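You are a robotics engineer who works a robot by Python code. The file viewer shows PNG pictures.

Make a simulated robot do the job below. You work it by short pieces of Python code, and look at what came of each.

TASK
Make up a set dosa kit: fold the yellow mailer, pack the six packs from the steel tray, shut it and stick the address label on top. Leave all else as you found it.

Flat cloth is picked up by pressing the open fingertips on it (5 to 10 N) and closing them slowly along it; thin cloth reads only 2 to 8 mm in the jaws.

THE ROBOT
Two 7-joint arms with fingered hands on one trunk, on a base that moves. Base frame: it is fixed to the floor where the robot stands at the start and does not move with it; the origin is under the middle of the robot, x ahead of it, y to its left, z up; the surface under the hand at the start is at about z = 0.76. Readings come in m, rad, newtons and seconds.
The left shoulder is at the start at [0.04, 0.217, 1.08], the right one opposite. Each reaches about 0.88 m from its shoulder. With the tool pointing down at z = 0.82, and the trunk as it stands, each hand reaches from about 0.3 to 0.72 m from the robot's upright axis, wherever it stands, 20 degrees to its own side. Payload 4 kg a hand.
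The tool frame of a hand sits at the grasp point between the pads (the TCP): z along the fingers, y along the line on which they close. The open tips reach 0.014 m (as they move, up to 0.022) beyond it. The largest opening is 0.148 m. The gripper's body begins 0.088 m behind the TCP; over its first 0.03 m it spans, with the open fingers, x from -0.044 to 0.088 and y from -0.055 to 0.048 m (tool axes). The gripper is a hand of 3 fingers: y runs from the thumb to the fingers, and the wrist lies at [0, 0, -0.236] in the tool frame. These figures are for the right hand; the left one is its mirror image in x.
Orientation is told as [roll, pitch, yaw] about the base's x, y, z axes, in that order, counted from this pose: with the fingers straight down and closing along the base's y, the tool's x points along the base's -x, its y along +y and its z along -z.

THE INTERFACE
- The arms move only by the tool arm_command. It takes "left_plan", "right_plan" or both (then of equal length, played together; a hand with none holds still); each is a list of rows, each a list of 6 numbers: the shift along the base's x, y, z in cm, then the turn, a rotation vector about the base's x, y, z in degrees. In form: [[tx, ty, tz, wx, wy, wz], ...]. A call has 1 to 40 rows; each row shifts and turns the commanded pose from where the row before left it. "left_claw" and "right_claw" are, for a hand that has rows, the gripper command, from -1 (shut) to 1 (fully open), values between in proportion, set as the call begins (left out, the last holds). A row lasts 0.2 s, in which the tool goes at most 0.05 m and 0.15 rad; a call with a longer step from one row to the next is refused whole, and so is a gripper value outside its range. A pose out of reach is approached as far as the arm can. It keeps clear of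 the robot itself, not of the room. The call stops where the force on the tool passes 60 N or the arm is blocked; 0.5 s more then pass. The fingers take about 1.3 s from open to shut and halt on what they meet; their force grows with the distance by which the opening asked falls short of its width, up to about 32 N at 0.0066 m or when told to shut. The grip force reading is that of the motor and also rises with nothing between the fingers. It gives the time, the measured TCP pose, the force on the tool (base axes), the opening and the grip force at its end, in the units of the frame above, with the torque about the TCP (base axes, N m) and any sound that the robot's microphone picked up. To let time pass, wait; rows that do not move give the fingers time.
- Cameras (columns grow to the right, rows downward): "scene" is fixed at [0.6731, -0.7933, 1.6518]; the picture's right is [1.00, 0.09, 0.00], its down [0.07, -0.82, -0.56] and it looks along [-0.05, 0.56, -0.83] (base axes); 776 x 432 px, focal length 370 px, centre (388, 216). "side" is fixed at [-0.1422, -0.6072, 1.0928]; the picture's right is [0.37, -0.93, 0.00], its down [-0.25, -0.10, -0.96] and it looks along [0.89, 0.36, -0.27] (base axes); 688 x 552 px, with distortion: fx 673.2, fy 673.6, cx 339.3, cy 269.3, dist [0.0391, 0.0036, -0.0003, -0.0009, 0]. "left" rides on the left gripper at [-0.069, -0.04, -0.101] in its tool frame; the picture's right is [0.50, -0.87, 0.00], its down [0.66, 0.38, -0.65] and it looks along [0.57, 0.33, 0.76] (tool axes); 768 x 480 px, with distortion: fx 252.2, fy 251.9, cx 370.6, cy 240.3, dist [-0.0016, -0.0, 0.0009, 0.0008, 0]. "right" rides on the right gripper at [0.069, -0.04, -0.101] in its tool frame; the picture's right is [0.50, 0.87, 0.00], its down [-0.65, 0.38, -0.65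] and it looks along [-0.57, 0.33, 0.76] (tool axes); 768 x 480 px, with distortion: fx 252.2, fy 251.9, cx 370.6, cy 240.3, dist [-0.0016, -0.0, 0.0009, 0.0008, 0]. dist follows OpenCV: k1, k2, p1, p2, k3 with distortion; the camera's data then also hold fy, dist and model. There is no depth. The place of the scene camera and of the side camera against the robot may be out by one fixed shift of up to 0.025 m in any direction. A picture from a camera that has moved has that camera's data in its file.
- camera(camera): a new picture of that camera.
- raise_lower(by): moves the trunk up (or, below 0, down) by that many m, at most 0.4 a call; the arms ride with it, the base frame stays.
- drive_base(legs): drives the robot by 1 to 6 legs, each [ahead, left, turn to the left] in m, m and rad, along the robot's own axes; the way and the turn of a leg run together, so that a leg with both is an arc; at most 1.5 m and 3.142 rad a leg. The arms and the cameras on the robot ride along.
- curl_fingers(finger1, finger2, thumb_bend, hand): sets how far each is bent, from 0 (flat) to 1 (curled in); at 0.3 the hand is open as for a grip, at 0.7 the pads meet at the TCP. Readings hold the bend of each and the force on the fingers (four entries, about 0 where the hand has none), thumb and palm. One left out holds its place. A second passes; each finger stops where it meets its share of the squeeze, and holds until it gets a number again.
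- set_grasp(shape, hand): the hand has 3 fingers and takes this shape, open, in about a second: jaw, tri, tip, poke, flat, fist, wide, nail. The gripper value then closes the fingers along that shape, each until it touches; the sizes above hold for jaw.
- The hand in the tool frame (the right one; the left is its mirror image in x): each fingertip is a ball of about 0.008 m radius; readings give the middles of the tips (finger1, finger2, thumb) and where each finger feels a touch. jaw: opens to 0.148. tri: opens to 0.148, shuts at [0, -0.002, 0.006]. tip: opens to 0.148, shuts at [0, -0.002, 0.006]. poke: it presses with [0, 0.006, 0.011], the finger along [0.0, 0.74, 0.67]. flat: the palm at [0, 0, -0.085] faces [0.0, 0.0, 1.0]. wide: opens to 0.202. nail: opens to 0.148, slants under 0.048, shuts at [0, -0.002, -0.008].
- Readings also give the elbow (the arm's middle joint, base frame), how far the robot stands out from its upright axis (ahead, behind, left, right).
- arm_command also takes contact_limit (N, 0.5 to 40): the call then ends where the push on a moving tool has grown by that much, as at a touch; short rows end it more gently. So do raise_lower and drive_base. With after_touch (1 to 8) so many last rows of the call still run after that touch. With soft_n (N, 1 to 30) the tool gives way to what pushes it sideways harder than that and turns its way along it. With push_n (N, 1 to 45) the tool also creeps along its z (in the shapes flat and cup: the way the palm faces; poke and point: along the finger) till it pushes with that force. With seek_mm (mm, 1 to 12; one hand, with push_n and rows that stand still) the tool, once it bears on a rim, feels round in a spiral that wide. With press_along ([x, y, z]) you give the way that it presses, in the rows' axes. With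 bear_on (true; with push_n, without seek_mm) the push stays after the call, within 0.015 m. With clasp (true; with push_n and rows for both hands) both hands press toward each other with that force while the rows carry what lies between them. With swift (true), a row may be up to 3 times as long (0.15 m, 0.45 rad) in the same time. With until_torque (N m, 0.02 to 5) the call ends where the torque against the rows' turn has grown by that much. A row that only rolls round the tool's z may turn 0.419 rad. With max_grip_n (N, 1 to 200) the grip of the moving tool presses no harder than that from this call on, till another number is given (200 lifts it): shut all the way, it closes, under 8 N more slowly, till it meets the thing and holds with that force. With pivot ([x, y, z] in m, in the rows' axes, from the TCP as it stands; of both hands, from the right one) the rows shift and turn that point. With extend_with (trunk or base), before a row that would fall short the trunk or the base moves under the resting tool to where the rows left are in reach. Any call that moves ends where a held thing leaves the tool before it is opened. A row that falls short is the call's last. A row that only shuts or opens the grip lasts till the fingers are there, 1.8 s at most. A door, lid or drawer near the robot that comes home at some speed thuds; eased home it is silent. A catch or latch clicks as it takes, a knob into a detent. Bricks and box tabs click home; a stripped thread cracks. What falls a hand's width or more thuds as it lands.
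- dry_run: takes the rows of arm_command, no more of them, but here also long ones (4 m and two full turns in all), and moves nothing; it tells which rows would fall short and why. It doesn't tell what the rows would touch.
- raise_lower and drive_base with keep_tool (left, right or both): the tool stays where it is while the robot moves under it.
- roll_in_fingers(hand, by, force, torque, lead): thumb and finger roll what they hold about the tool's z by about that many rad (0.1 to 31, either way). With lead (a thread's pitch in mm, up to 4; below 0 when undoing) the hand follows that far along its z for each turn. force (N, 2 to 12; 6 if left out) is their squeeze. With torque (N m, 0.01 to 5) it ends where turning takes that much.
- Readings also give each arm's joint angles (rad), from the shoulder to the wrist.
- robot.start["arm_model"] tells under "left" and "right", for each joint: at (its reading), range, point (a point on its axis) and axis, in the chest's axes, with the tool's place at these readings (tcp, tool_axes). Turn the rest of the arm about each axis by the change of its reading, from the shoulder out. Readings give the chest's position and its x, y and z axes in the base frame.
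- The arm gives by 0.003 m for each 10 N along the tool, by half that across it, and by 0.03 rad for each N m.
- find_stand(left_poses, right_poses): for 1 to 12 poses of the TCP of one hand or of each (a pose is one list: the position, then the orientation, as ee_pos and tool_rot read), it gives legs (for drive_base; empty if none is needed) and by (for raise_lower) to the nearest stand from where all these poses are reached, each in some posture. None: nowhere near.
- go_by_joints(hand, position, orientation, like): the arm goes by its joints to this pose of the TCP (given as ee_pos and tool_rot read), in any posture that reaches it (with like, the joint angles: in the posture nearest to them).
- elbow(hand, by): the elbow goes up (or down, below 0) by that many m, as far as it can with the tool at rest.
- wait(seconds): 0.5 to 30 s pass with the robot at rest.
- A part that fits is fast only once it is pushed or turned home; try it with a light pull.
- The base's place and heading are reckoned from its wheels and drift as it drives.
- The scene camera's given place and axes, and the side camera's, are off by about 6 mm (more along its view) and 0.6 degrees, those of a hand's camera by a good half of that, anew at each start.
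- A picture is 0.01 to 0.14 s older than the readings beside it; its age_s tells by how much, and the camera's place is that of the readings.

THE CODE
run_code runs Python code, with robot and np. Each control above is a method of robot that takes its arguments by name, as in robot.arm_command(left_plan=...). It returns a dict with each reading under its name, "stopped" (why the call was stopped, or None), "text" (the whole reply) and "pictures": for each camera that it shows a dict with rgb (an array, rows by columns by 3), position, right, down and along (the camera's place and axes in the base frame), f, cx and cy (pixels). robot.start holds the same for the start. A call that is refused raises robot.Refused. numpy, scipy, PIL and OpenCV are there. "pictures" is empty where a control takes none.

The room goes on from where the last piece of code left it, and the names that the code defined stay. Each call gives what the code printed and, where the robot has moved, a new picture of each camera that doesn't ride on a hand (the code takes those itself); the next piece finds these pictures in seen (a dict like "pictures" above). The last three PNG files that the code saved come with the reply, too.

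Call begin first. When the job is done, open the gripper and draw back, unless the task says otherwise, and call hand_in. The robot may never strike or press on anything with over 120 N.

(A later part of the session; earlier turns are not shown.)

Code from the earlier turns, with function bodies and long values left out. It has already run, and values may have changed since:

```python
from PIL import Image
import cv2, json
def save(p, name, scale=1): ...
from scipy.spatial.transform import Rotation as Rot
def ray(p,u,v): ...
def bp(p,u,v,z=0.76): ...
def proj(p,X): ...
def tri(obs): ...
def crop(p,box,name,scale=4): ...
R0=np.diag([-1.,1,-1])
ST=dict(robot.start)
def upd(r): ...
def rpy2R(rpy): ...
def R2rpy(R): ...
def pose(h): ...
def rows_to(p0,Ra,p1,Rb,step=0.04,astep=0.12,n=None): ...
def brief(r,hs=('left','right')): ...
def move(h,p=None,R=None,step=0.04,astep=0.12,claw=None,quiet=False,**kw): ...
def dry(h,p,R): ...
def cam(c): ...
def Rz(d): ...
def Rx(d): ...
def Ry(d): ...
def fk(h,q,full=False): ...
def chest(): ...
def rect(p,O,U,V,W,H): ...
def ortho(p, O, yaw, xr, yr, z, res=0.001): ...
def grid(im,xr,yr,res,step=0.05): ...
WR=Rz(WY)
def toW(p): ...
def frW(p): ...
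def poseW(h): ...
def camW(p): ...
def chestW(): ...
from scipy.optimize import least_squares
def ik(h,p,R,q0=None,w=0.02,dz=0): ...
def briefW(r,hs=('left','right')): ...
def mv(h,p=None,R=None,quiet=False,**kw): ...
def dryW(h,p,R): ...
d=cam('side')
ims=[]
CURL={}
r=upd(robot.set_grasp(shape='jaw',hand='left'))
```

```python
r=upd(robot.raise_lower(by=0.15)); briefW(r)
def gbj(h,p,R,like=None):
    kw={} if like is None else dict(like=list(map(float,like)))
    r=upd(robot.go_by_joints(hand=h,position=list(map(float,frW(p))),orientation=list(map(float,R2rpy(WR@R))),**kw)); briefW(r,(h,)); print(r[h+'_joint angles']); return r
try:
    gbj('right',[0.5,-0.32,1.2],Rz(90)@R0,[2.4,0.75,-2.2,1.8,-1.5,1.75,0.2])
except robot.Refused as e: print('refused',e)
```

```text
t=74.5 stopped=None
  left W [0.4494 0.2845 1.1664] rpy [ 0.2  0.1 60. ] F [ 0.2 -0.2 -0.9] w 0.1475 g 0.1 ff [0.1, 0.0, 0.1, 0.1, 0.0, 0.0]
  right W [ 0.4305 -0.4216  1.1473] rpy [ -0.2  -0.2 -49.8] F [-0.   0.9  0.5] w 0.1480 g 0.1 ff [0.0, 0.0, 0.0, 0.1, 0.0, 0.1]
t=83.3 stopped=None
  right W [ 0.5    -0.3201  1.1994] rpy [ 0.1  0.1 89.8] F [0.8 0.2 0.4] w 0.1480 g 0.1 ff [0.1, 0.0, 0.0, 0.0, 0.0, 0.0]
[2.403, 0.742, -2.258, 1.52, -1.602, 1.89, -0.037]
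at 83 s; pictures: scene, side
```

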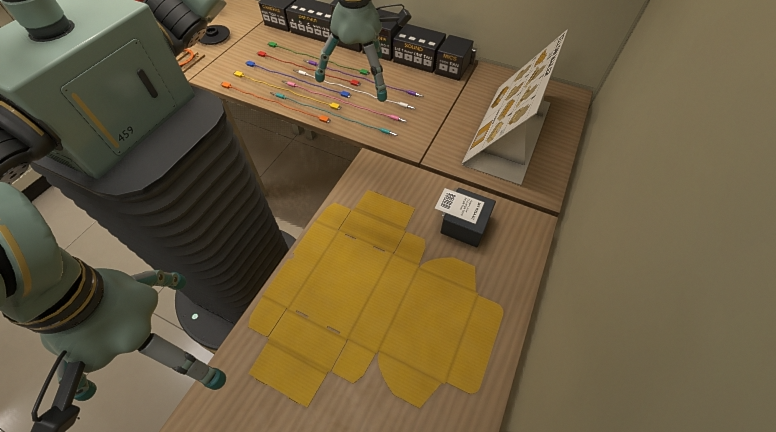

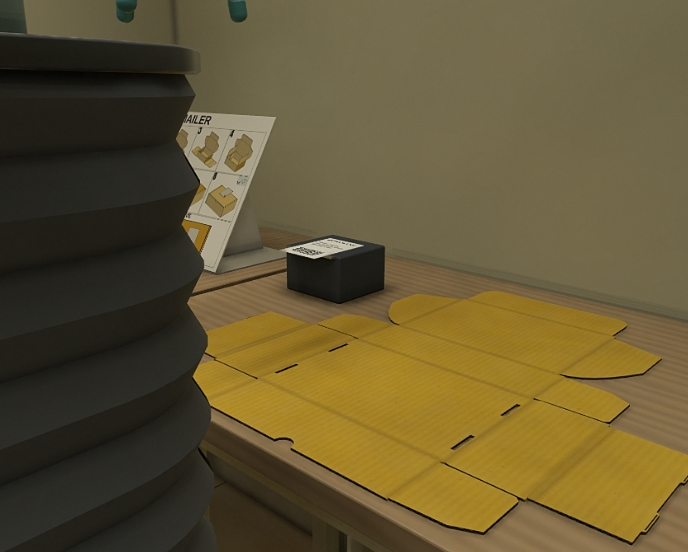

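```python
def camw(c):
    p=camW(cam(c))
    if c in('left','right'): p['tool']=poseW(c)
    p['name']=c
    return p
def flip(p,name,s=2):
    Image.fromarray(p['rgb'][::-1,::-1]).resize((768*s,480*s),Image.LANCZOS).save(name)
CAL=[]
mv('right',[0.52,-0.12,0.92],Rz(60)@R0); CAL.append(camw('right'))
xr=(0.3,0.95);yr=(-0.35,0.35)
Image.fromarray(grid(ortho(CAL[-1],(0,0),0,xr,yr,0.762,0.0006),xr,yr,0.0006)).save('o.png')
flip(CAL[-1],'r.png')
```

```text
t=86.5 stopped=None
  right W [ 0.5192 -0.119   0.9213] rpy [-0.3 -0.1 60.2] F [0.4 0.  0.6] w 0.1480 g 0.0 ff [0.1, 0.0, 0.0, 0.0, 0.1, 0.1]
  right joints allow a turn about the tool's z of: [1.745, -4.189]
at 86 s; pictures: scene, side, o.png, r.png
```

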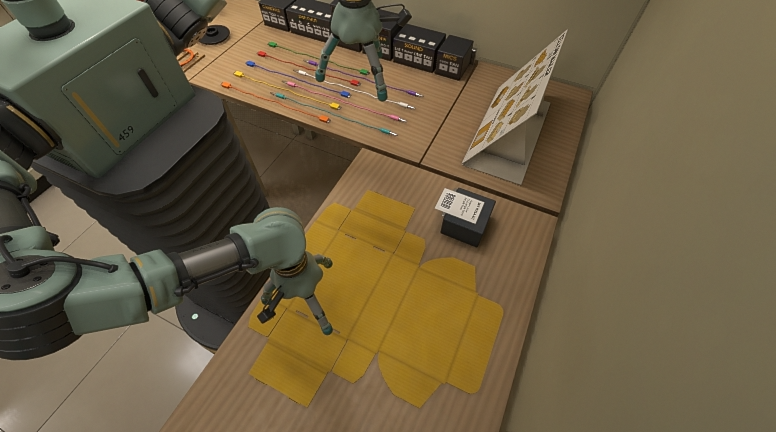

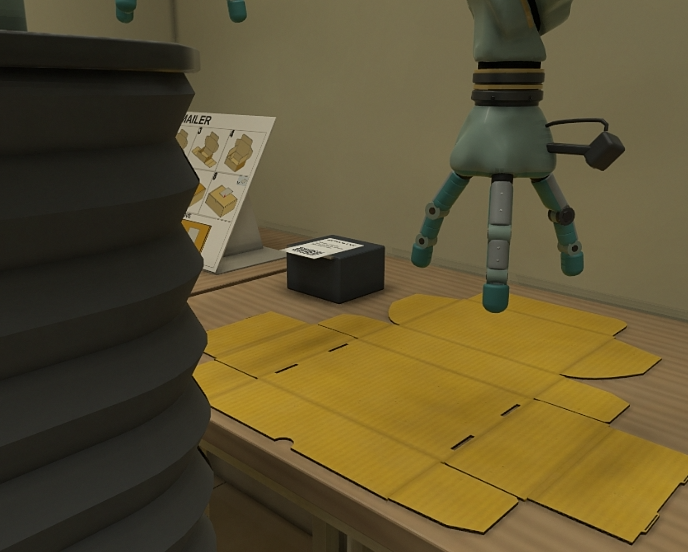

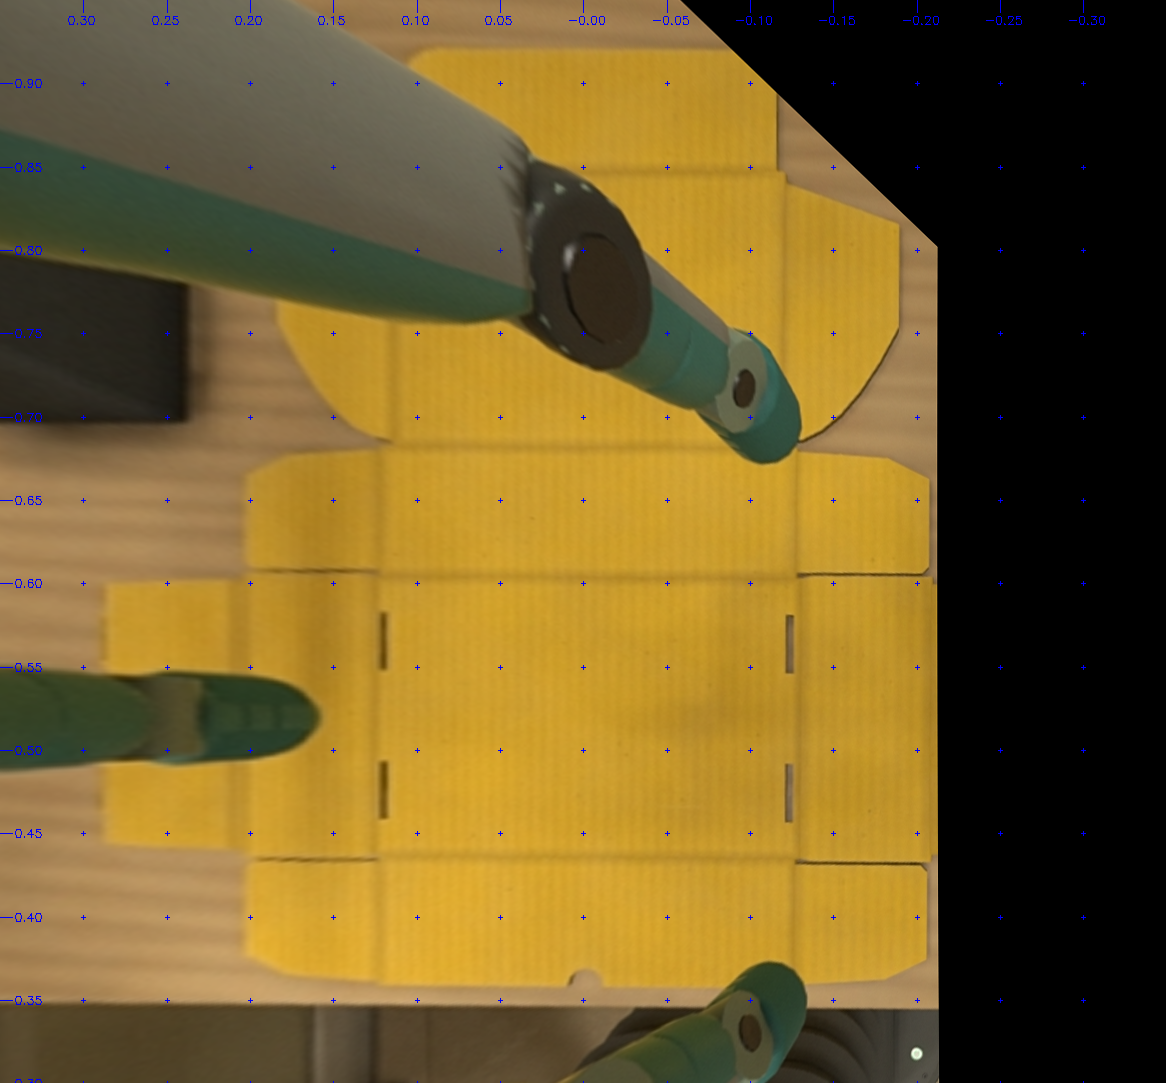

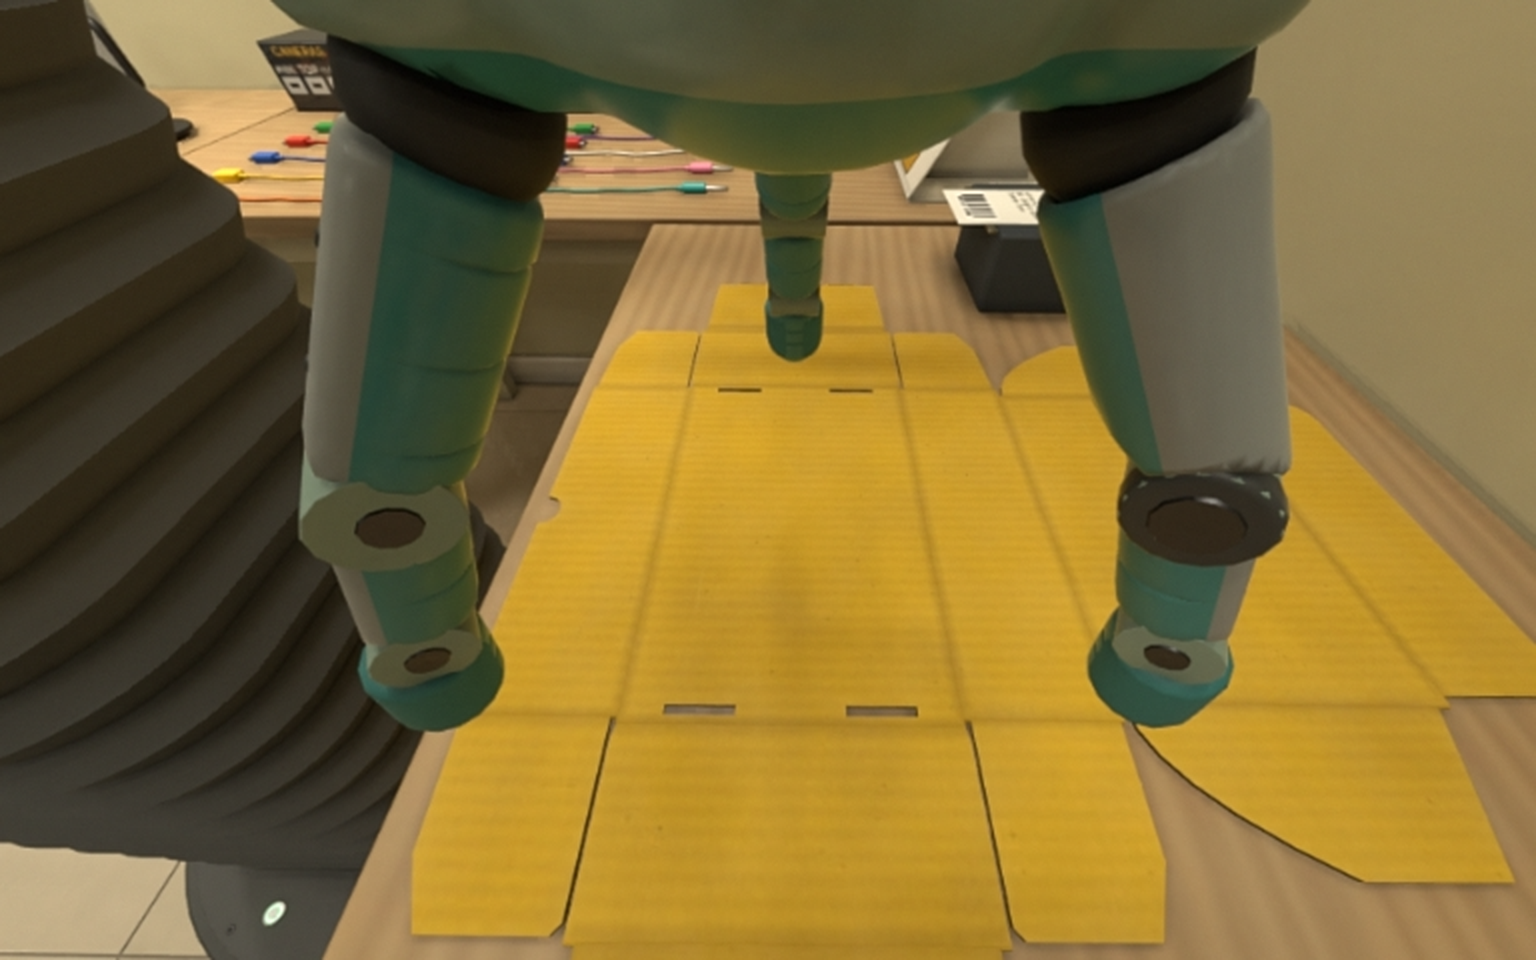

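```python
for P,y in [([0.47,-0.05,0.90],-20),([0.57,0.0,0.92],150),([0.52,0.05,0.9],240)]:
    if y==150: mv('right',None,Rz(70)@R0,quiet=True)
    mv('right',P,Rz(y)@R0,quiet=True); robot.wait(seconds=0.5); CAL.append(camw('right'))
mv('right',[0.52,-0.25,0.9],Rz(150)@R0,quiet=True)
mv('right',[0.52,-0.30,0.81],Rz(60)@R0); CAL.append(camw('right')); flip(CAL[-1],'r.png')
for P,y in [([0.52,0.12,0.92],120),([0.47,0.05,0.90],190),([0.57,0.05,0.92],40),([0.52,0.0,0.92],-50)]:
    if y==40: mv('left',None,Rz(110)@R0,quiet=True)
    mv('left',P,Rz(y)@R0,quiet=True); robot.wait(seconds=0.5); CAL.append(camw('left'))
mv('left',[0.48,0.25,0.95],Rz(60)@R0)
xr=(0.35,0.7);yr=(-0.2,0.2)
ims=[grid(ortho(p,(0,0),0,xr,yr,0.762,0.001),xr,yr,0.001) for p in CAL]
Image.fromarray(np.vstack([np.hstack(ims[i:i+3]) for i in(0,3,6)])).save('o.png')
```

```text
t=108.0 stopped=None
  right W [ 0.5204 -0.302   0.8114] rpy [ 0.3  0.2 60. ] F [-1.  -0.9  0.3] w 0.1480 g 0.2 ff [0.0, 0.0, 0.1, 0.1, 0.1, 0.0]
  right joints allow a turn about the tool's z of: [2.094, -4.014]
t=129.1 stopped=None
  left W [0.4803 0.252  0.9504] rpy [-0.1  0.1 60.2] F [-0.7  0.2  0.4] w 0.1475 g 0.0 ff [0.0, 0.0, 0.0, 0.0, 0.1, 0.0]
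  left joints allow a turn about the tool's z of: [2.967, -2.967]
at 129 s; pictures: scene, side, r.png, o.png
```

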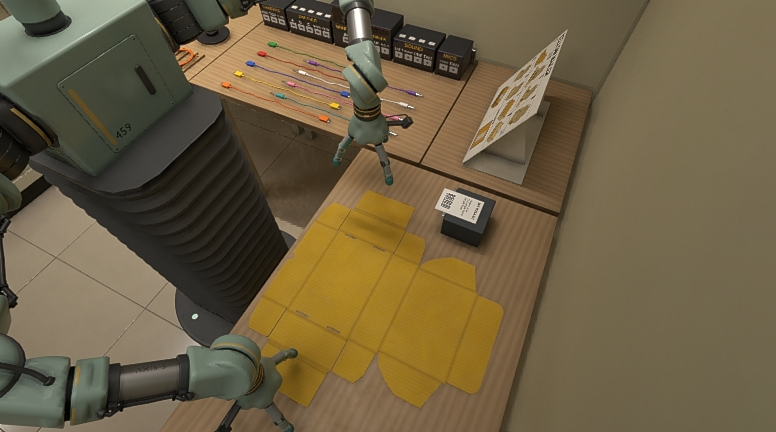

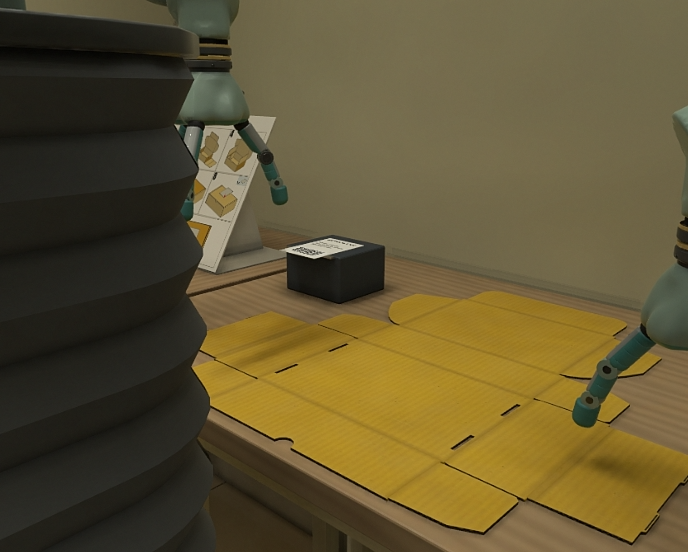

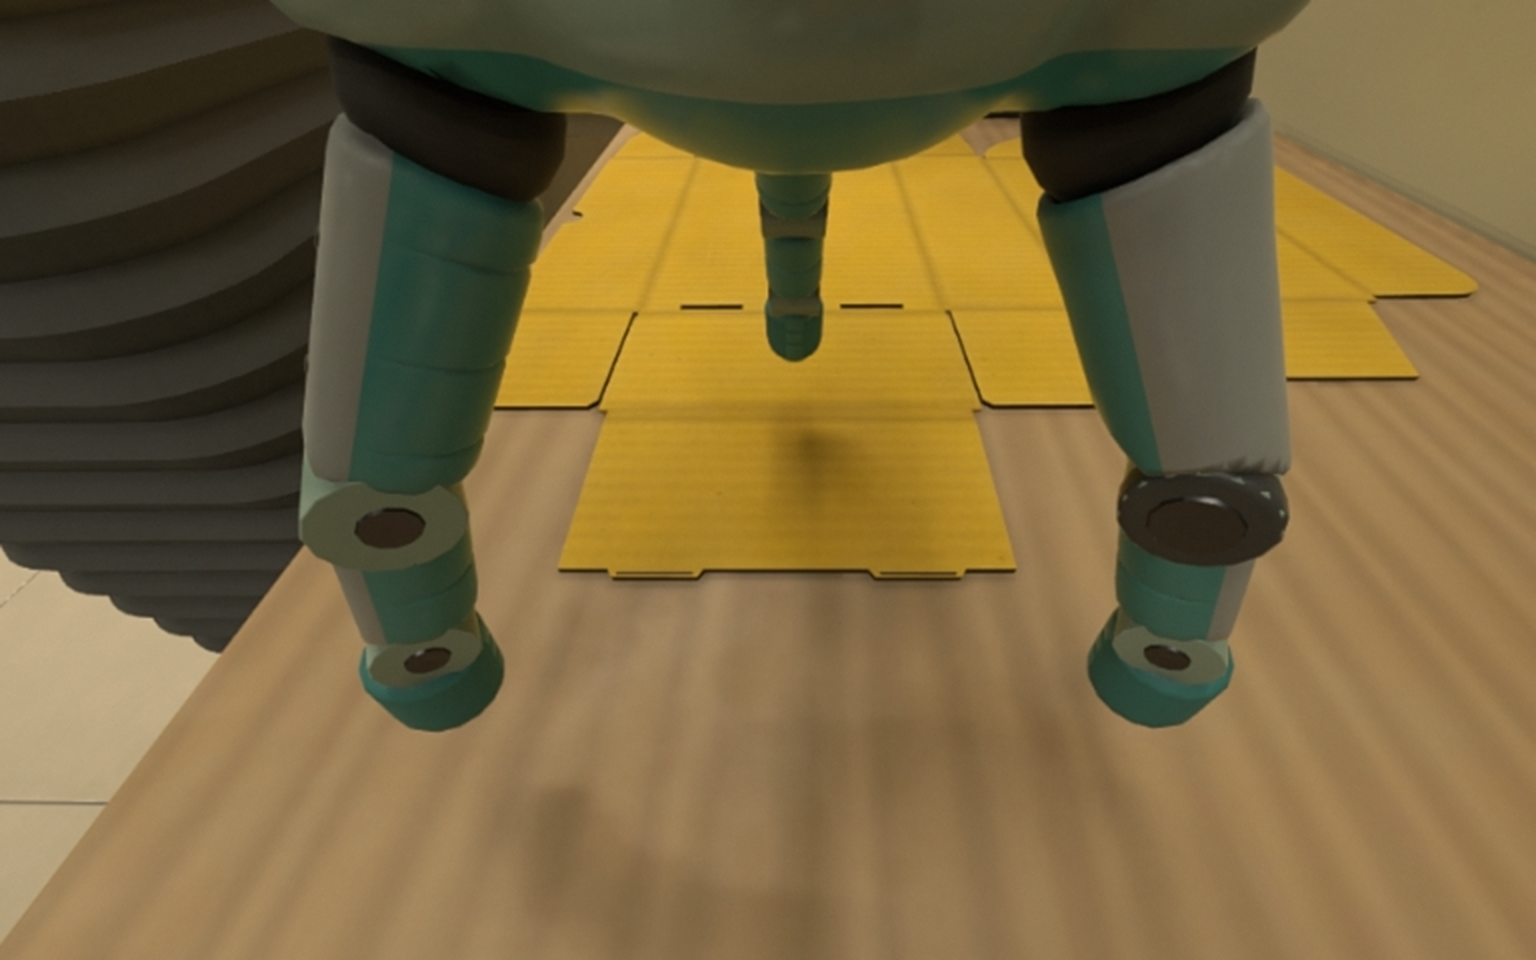

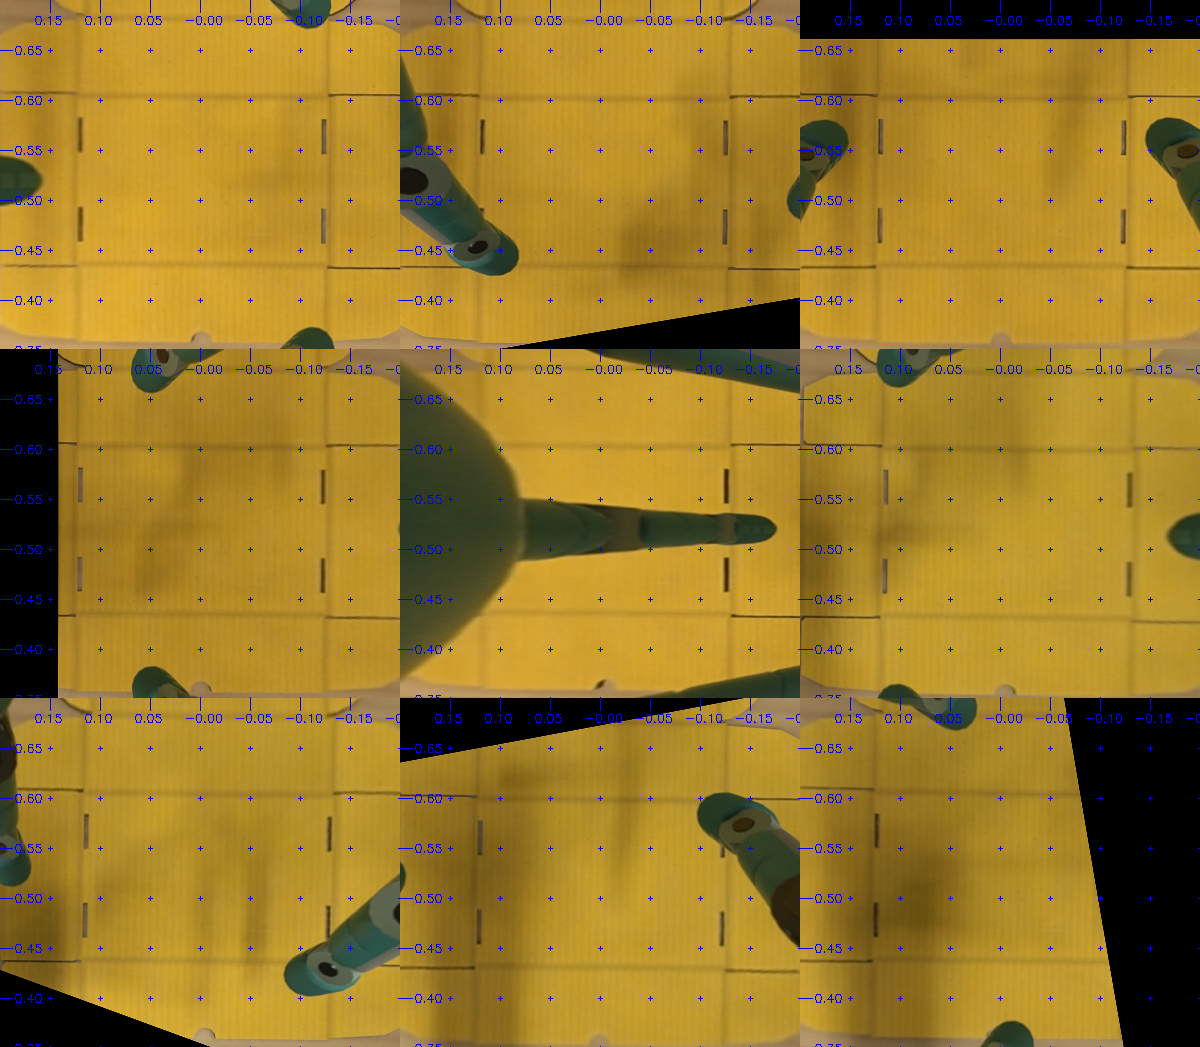

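```python
SL=np.array([[0.565,0.12,0.762],[0.476,0.12,0.762],[0.563,-0.124,0.762],[0.474,-0.124,0.762]])
def findslot(p,X,win=0.012):
    xr=(X[0]-0.017-win,X[0]+0.017+win);yr=(X[1]-win,X[1]+win);res=0.0004
    im=ortho(p,(0,0),0,xr,yr,0.762,res).astype(float)
    g=im[...,0]+im[...,1]-2*im[...,2]
    bg=np.median(g)
    if bg<100: return None
    d=np.clip(bg*0.8-g,0,None); m=(d>0).astype(np.uint8)
    n,l,s,c=cv2.connectedComponentsWithStats(m)
    if n<2: return None
    k=1+np.argmax(s[1:,4])
    if not(0.028<s[k,3]*res<0.042 and s[k,2]*res<0.011): return None
    w=d*(l==k); rr,cc=np.nonzero(l==k)
    r=(rr.min()+rr.max())/2; c_=(w.sum(0)*np.arange(w.shape[1])).sum()/w.sum()
    return proj(p,[xr[1]-r*res,yr[1]-c_*res,0.762])[0]
obs=[]
for i,p in enumerate(CAL):
    for j,X in enumerate(SL):
        uv=findslot(p,X)
        if uv is not None: obs.append((i,j,uv))
print([(i,j) for i,j,_ in obs])
def corr(p,x):
    q=dict(p); Rc=np.stack([p['right'],p['down'],p['along']],1)
    Rn=Rc@Rot.from_rotvec(x[3:6]).as_matrix()
    q['position']=p['position']+Rc@x[:3]; q['right'],q['down'],q['along']=Rn.T
    return q
def f(x):
    P=x[12:].reshape(4,3); out=[]
    for i,j,uv in obs:
        p=CAL[i]; q=corr(p,x[:6] if p['name']=='right' else x[6:12]); out+=list(proj(q,P[j])[0]-uv)
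    return np.r_[out,x[:3]/0.004*.5,x[3:6]/0.006*.5,x[6:9]/0.004*.5,x[9:12]/0.006*.5,(P[:,2]-P[:,2].mean())*2000]
s=least_squares(f,np.r_[np.zeros(12),SL.ravel()]); print(s.x[:6],s.x[6:12],s.x[12:].reshape(4,3),np.std(s.fun[:2*len(obs)]))
CC={'right':s.x[:6],'left':s.x[6:12]}
def tipsW(h):
    p,R=poseW(h); return p+np.array(ST[h+'_fingertips'])@R.T
def rel(h,d,n=1,rot=(0,0,0),claw=None,quiet=False,**kw):
    row=list(WR@np.array(d,float)*100/n)+list(WR@np.array(rot,float)/n)
    a={h+'_plan':[row]*n}
    if claw is not None:a[h+'_claw']=claw
    r=upd(robot.arm_command(**a,**kw))
    if not quiet: briefW(r,(h,))
    return r
rel('right',[0,0,0],claw=-1,quiet=True)
mv('right',[0.52,-0.35,0.79],Rz(60)@R0,quiet=True)
r=rel('right',[0,0,-0.03],n=20,contact_limit=2); print(tipsW('right'))
r=upd(robot.wait(seconds=0.5)); briefW(r,('right',)); print(tipsW('right'))
rel('right',[0,0,0.02],quiet=True)
mv('right',[0.52,-0.25,0.79],Rz(60)@R0,quiet=True)
r=rel('right',[0,0,-0.03],n=20,contact_limit=2); print(tipsW('right'))
r=upd(robot.wait(seconds=0.5)); briefW(r,('right',)); print(tipsW('right'))
rel('right',[0,0,0.02],quiet=True)
```

```text
[(0, 0), (0, 1), (0, 2), (0, 3), (1, 0), (1, 2), (1, 3), (2, 0), (2, 1), (2, 2), (2, 3), (3, 0), (3, 1), (3, 2), (3, 3), (4, 2), (4, 3), (5, 0), (5, 1), (5, 2), (5, 3), (6, 0), (6, 1), (6, 2), (7, 0), (7, 1), (7, 3), (8, 0), (8, 1)]
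[-0.0002 -0.0003  0.0011  0.0012  0.0022  0.0007] [ 0.0022 -0.001  -0.0024  0.0091  0.0033 -0.0034] [[ 0.5646  0.1195  0.7603]
 [ 0.4756  0.1201  0.7602]
 [ 0.5628 -0.1243  0.7602]
 [ 0.474  -0.1238  0.7601]] 0.4465509247889106
t=138.7 stopped=stopped in row 11 (right hand): the force on the tool changed by as much as was asked; the commanded pose now lies on the row's line, as far along as the tool got
  right W [ 0.5202 -0.3491  0.7763] rpy [-0.3  0.1 60. ] F [-0.3 -0.4 -0.1] w 0.0000 g 32.0 ff [0.0, 0.0, 0.0, 0.0, 0.1, 0.0]
  right joints allow a turn about the tool's z of: [2.269, -3.84]
  stopped in row 11 (right hand): the force on the tool changed by as much as was asked; the commanded pose now lies on the row's line, as far along as the tool got
[[ 0.5149 -0.3518  0.7704]
 [ 0.5209 -0.3439  0.77  ]
 [ 0.5245 -0.3511  0.7713]]
t=139.2 stopped=None
  right W [ 0.5202 -0.3492  0.7766] rpy [-0.3  0.1 60. ] F [ 0.2  0.4 -0.9] w 0.0000 g 32.5 ff [0.0, 0.0, 0.0, 0.1, 0.0, 0.0]
  left_mean force: [-0.01, -0.38, -0.31]
  right_mean force: [-0.07, 0.29, -0.48]
[[ 0.5149 -0.3519  0.7707]
 [ 0.5209 -0.344   0.7703]
 [ 0.5245 -0.3512  0.7716]]
t=143.7 stopped=stopped in row 10 (right hand): the force on the tool changed by as much as was asked; the commanded pose now lies on the row's line, as far along as the tool got
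  right W [ 0.5185 -0.2518  0.7781] rpy [ 0.2 -0.1 59.6] F [-0.4 -0.4  1.6] w 0.0000 g 32.1 ff [0.1, 0.0, 0.1, 0.1, 0.0, 0.0]
  right joints allow a turn about the tool's z of: [2.443, -4.014]
  stopped in row 10 (right hand): the force on the tool changed by as much as was asked; the commanded pose now lies on the row's line, as far along as the tool got
[[ 0.5131 -0.2544  0.7722]
 [ 0.5192 -0.2466  0.7718]
 [ 0.5227 -0.2538  0.7731]]
t=144.2 stopped=None
  right W [ 0.5184 -0.2516  0.7781] rpy [ 0.2 -0.1 59.6] F [-0.4 -1.2  1.6] w 0.0000 g 31.6 ff [0.1, 0.0, 0.0, 0.0, 0.0, 0.0]
  left_mean force: [0.22, -0.01, -0.14]
  right_mean force: [0.19, -0.55, 1.2]
[[ 0.513  -0.2542  0.7722]
 [ 0.5191 -0.2464  0.7718]
 [ 0.5227 -0.2536  0.7731]]
at 145 s; pictures: scene, side
```

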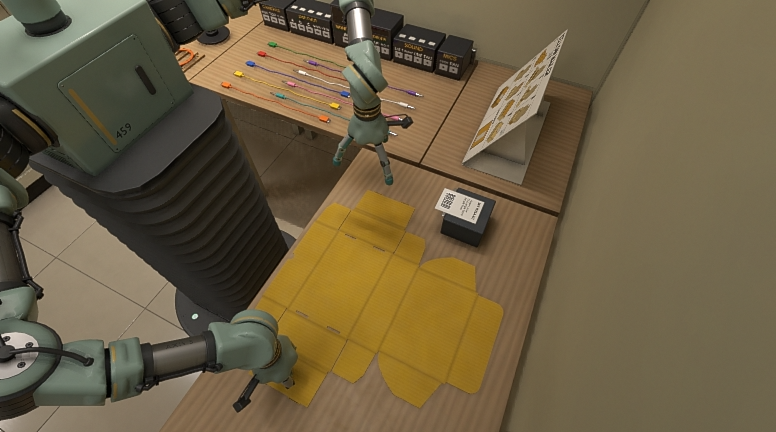

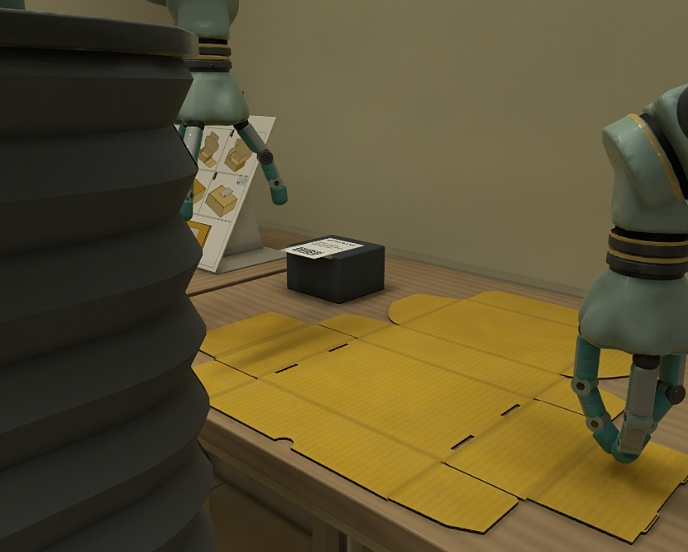

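```python
SLW=s.x[12:].reshape(4,3).copy(); SLW[:,2]=0.7612
def camw(c):
    p=camW(cam(c)); p['name']=c
    if c in CC: p=corr(p,CC[c])
    if c in('left','right'): p['tool']=poseW(c)
    return p
def Rf(h,finger,az,tilt=0,side=0):
    # tool down, given finger at azimuth az; tilt>0 leans the wrist toward that azimuth
    a0={'right':{0:150,1:30,2:270},'left':{0:30,1:150,2:270}}[h][finger]
    return Rz(az)@Rx(side)@Ry(tilt)@Rz(-a0)@R0
r=upd(robot.set_grasp(shape='nail',hand='right'))
mv('right',[0.42,-0.25,0.83],Rf('right',0,180),quiet=True)
mv('right',[0.38,-0.07,0.80],Rf('right',0,180),claw=-0.37)
r=rel('right',[0,0,0],n=3); print(r['right_fingertips'],r['right_bend'])
mv('left',[0.55,0.07,0.82],Rz(120)@R0,claw=-0.2)
print(tipsW('left'))
D=camw('side');S=camw('scene')
def mark(p,X,col=(255,0,0),im=None,s=2):
    if im is None: im=cv2.resize(p['rgb'],None,fx=s,fy=s,interpolation=cv2.INTER_CUBIC)
    for u,v in proj(p,X):
        if abs(u)<5000 and abs(v)<5000: cv2.drawMarker(im,(int(round((u+.5)*s-.5)),int(round((v+.5)*s-.5))),col,cv2.MARKER_CROSS,9,1)
    return im
X=np.vstack([SLW,tipsW('left'),tipsW('right')])
Image.fromarray(mark(D,X)).save('d.png'); Image.fromarray(mark(S,X,s=4)[600:1700,800:2200]).save('s.png')
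print(proj(D,X),proj(S,X))
```

```text
t=149.1 stopped=None
  right W [ 0.3794 -0.0683  0.8012] rpy [-0.1 -0.1 30.4] F [-0.1  0.5  0.9] w 0.0644 g 0.1 ff [0.1, 0.1, 0.0, 0.1, 0.1, 0.0]
  right joints allow a turn about the tool's z of: [1.222, -5.76]
t=150.7 stopped=None
  right W [ 0.3796 -0.0687  0.8011] rpy [ 0.2  0.1 30.4] F [ 0.2 -0.2  0.5] w 0.0479 g 0.0 ff [0.1, 0.0, 0.0, 0.0, 0.0, 0.0]
  left_mean force: [-0.18, 0.05, 0.05]
  right_mean force: [-0.12, -0.16, 0.15]
  right joints allow a turn about the tool's z of: [1.222, -5.76]
[[0.0274, 0.0152, -0.0082], [-0.0273, 0.0155, -0.0081], [-0.0005, -0.0305, -0.0083]] [0.61, 0.61, 0.5]
t=153.3 stopped=None
  left W [0.5522 0.0687 0.8206] rpy [  0.1   0.1 119.9] F [0.2 0.4 0.6] w 0.0592 g 0.1 ff [0.0, 0.0, 0.0, 0.0, 0.1, 0.0]
  left joints allow a turn about the tool's z of: [4.189, -2.269]
[[0.5211 0.0869 0.815 ]
 [0.5519 0.0313 0.8151]
 [0.5847 0.0869 0.8146]]
[[324.8709 347.1259]
 [273.1607 368.3721]
 [493.3295 407.7132]
 [445.6473 440.0702]
 [319.4823 322.3541]
 [372.2285 326.6195]
 [354.5435 309.5502]
 [314.2762 422.2107]
 [327.9805 394.0249]
 [372.371  412.2295]] [[377.181  247.2631]
 [348.9146 235.2287]
 [331.7426 326.3908]
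 [300.7779 310.9523]
 [356.2787 240.6669]
 [356.5959 262.35  ]
 [378.0554 249.8877]
 [266.8905 265.0524]
 [288.8032 263.3097]
 [276.577  280.8766]]
at 153 s; pictures: scene, side, d.png, s.png
```

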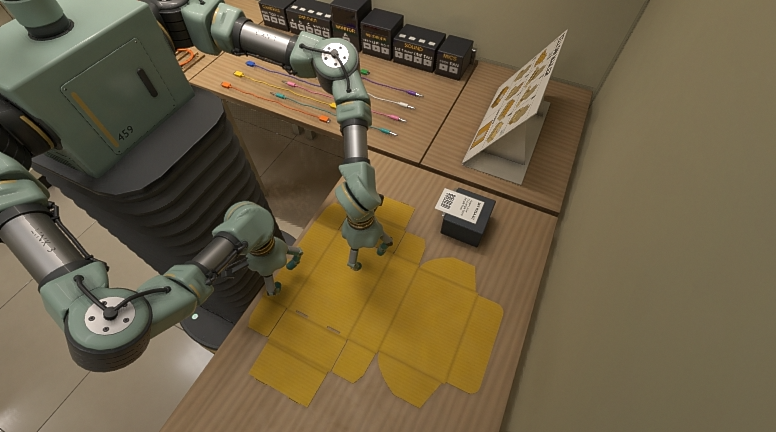

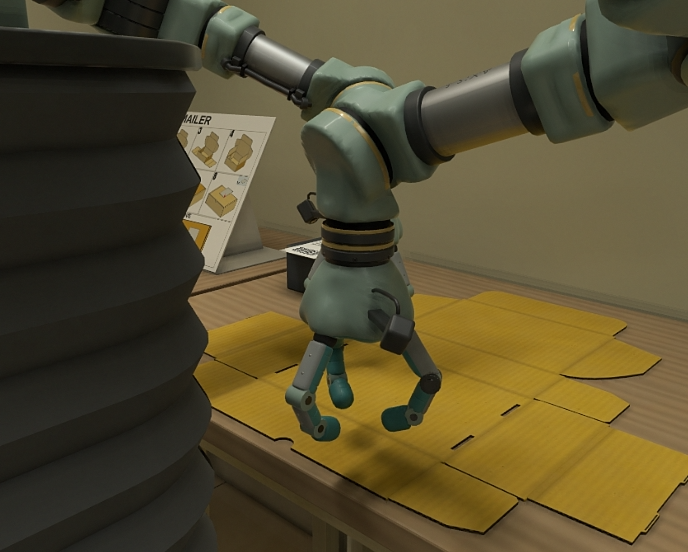

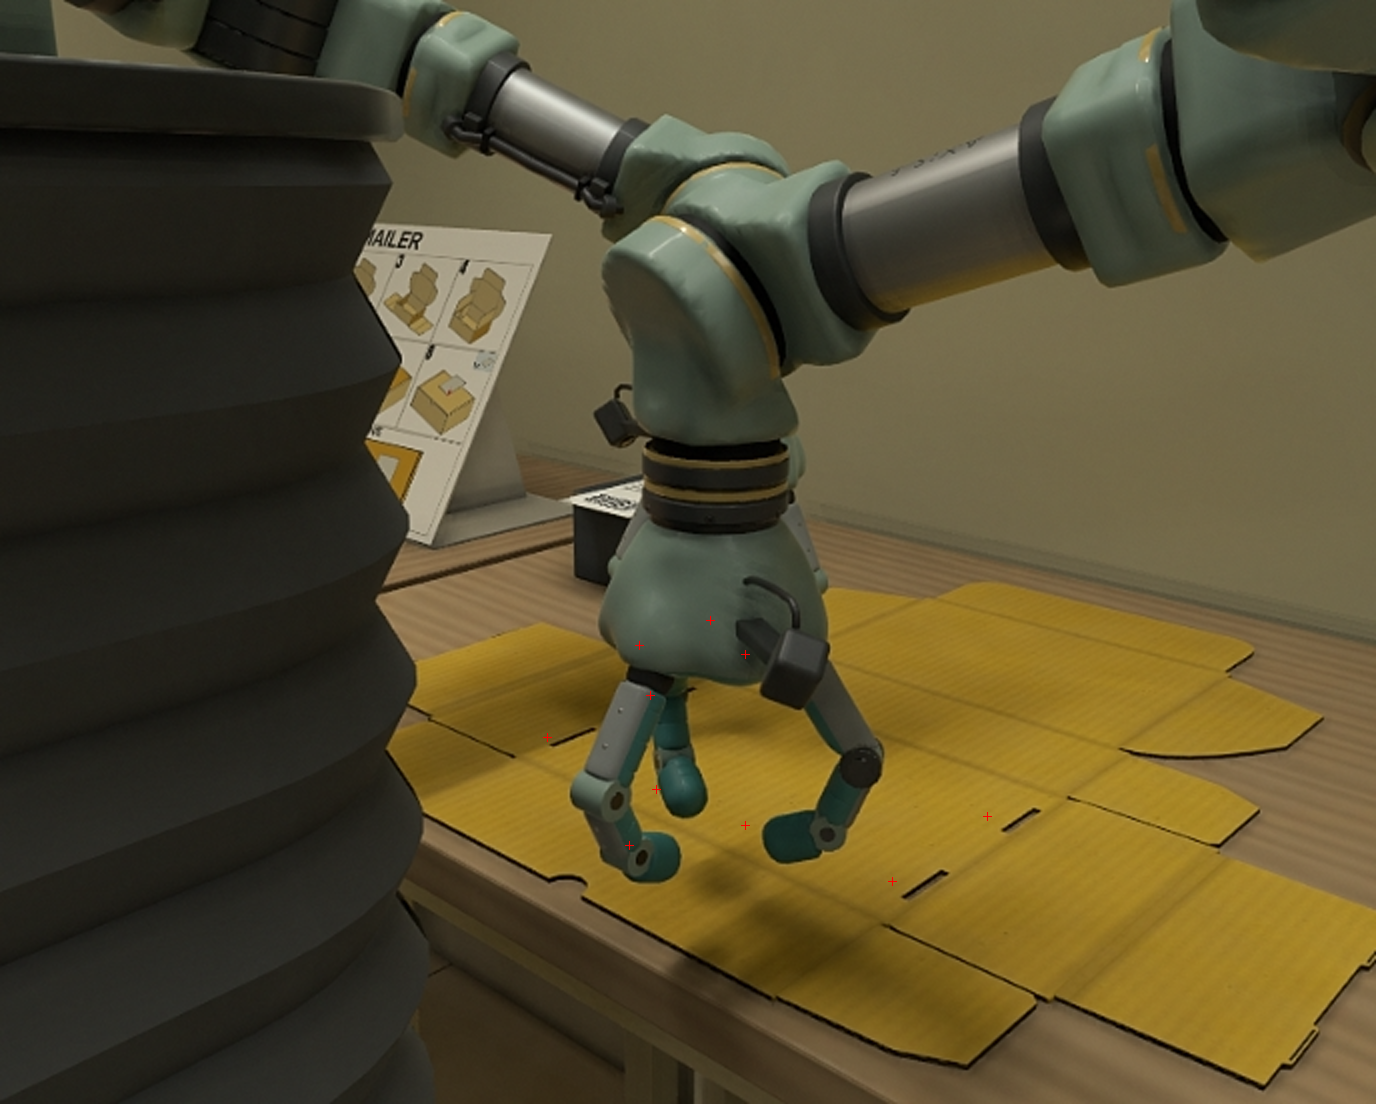

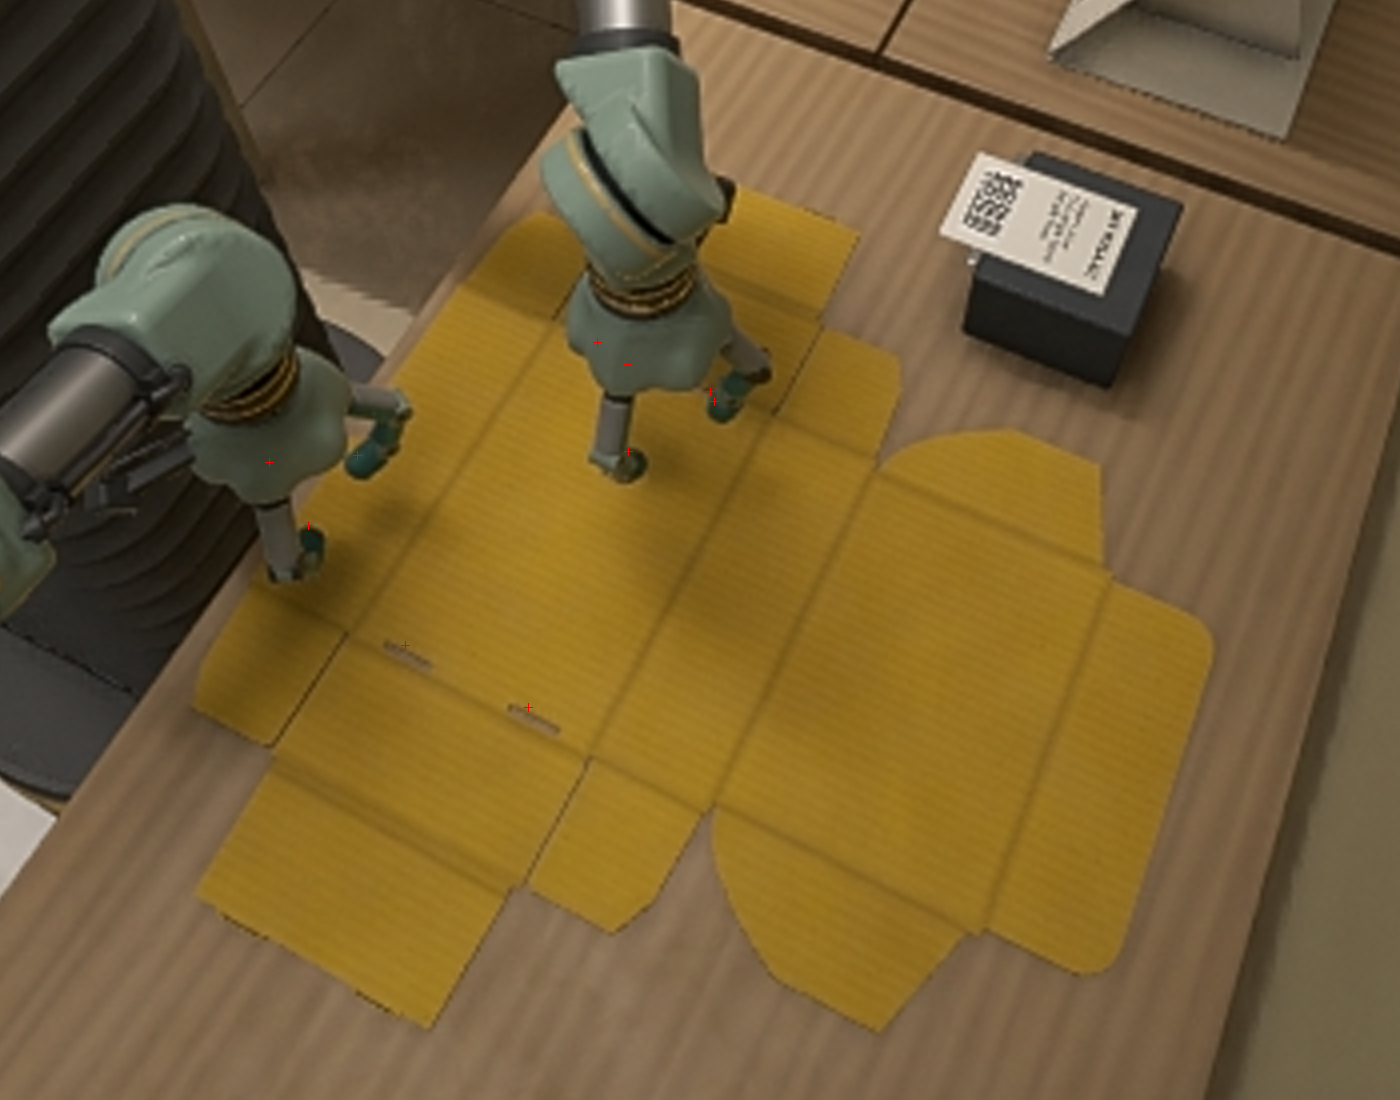

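```python
Rr=rpy2R(np.radians([-0.3,-0.1,60.2])); tp=np.array([0.5192,-0.119,0.9213])+np.array([[0.0709,0.0412,0.0056],[-0.0704,0.0408,0.0056],[-0.0004,-0.0818,0.0052]])@Rr.T
Xs=np.vstack([SLW,tipsW('right'),tp]); Us=np.array([(339.5,348),(286.5,369),(510.3,409.8),(462.3,441.8),(329.3,427.8),(342.3,397.3),(390.8,418.8),(496,299),(421,257),(573,263)])
print(proj(D,tp))
def fit(p,X,U):
    s=least_squares(lambda x:np.r_[(proj(corr(p,x),X)-U).ravel(),x[:3]/0.02,x[3:]/0.01],np.zeros(6)); print(s.x,s.fun[:-6].round(1)); return s.x
CC['side']=fit(D,Xs,Us)
Xs=np.vstack([SLW,tipsW('left')[1:],tipsW('right')[1:]]); Us=np.array([(378.8,248.3),(350.8,236.3),(333.1,329.6),(301.9,313.6),(357.4,265.6),(379.6,251.6),(289.9,265.9),(277.6,284.4)])
CC['scene']=fit(S,Xs,Us)
def hold(h,n=10):
    r=rel(h,[0,0,0],n=6,push_n=n,bear_on=True,press_along=[0,0,-1]); return r
mv('left',[0.55,0.07,0.785],None,quiet=True)
rel('left',[0,0,-0.015],n=10,contact_limit=2,quiet=True)
r=hold('left',12)
print(tipsW('left'))
Rn=Rf('right',0,180,tilt=5)
def place(h,k,X,R,**kw):
    # put fingertip k at X
    return mv(h,np.array(X)-R@np.array(ST[h+'_fingertips'][k]),R,**kw)
place('right',0,[0.346,-0.07,0.782],Rn)
print(tipsW('right'))
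def zoom(p,X,half,name,s=4,marks=None):
    u,v=proj(p,X)[0]; im=mark(p,marks if marks is not None else np.array([[0,0,-50.]]),s=s)
    H,W=im.shape[:2]; u=int(u*s);v=int(v*s);h=int(half*s)
    im=im[max(0,v-h):min(H,v+h),max(0,u-int(h*1.3)):min(W,u+int(h*1.3))]
    if p['name'] in('left','right'): im=im[::-1,::-1]
    Image.fromarray(np.ascontiguousarray(im)).save(name)
zoom(camw('side'),tipsW('right').mean(0),90,'d.png',5,tipsW('right'))
flip(camw('right'),'r.png')
```

```text
[[472.9584 300.7175]
 [405.1871 258.7697]
 [549.3379 265.2809]]
[-0.0072 -0.0028  0.0199 -0.0061 -0.0106  0.0036] [-1.8 -0.9 -1.2  0.2  2.5  0.2  2.4  2.4  0.5 -1.   0.9 -0.3 -1.2 -2.6 -1.5  1.8  0.6 -0.1 -1.5  0.2]
[-0.0014 -0.0074  0.0092 -0.0033 -0.0027  0.0039] [-0.1  0.8 -0.6  0.7  0.2 -0.2  0.1  0.3  0.7 -1.   0.1  0.3 -0.2 -0.1 -0.2 -0.7]
t=157.6 stopped=None
  left W [0.5483 0.0709 0.7783] rpy [  0.2   0.  119.9] F [-0.6  0.6 12. ] w 0.0595 g 0.0 ff [5.8, 5.6, 0.0, 0.0, 0.7, 0.0]
  left_mean force: [-0.62, 0.23, 9.79]
  left_still pressing with: 12
  left_touch: [[-0.0332, 0.0185, 0.015], [0.0332, 0.0162, 0.0143], [-0.0001, -0.0406, 0.0151]]
  right_mean force: [0.05, 0.07, 0.1]
  left joints allow a turn about the tool's z of: [4.189, -2.269]
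[[0.5156 0.0898 0.7732]
 [0.5481 0.0341 0.7722]
 [0.581  0.0898 0.7723]]
t=158.5 stopped=None
  right W [ 0.3764 -0.0694  0.7777] rpy [-2.2 -4.5 30. ] F [-0.4  0.4 -0.4] w 0.0479 g 0.2 ff [0.0, 0.0, 0.0, 0.0, 0.0, 0.0]
  left_still pressing with: 12
  left_touch: [[-0.0323, 0.0178, 0.014], [0.0322, 0.0168, 0.0151], [-0.0002, -0.0408, 0.0152]]
  right joints allow a turn about the tool's z of: [0.873, -5.934]
[[ 0.3445 -0.0699  0.7831]
 [ 0.3916 -0.0424  0.7873]
 [ 0.3912 -0.0956  0.7872]]
at 158 s; pictures: scene, side, d.png, r.png
```

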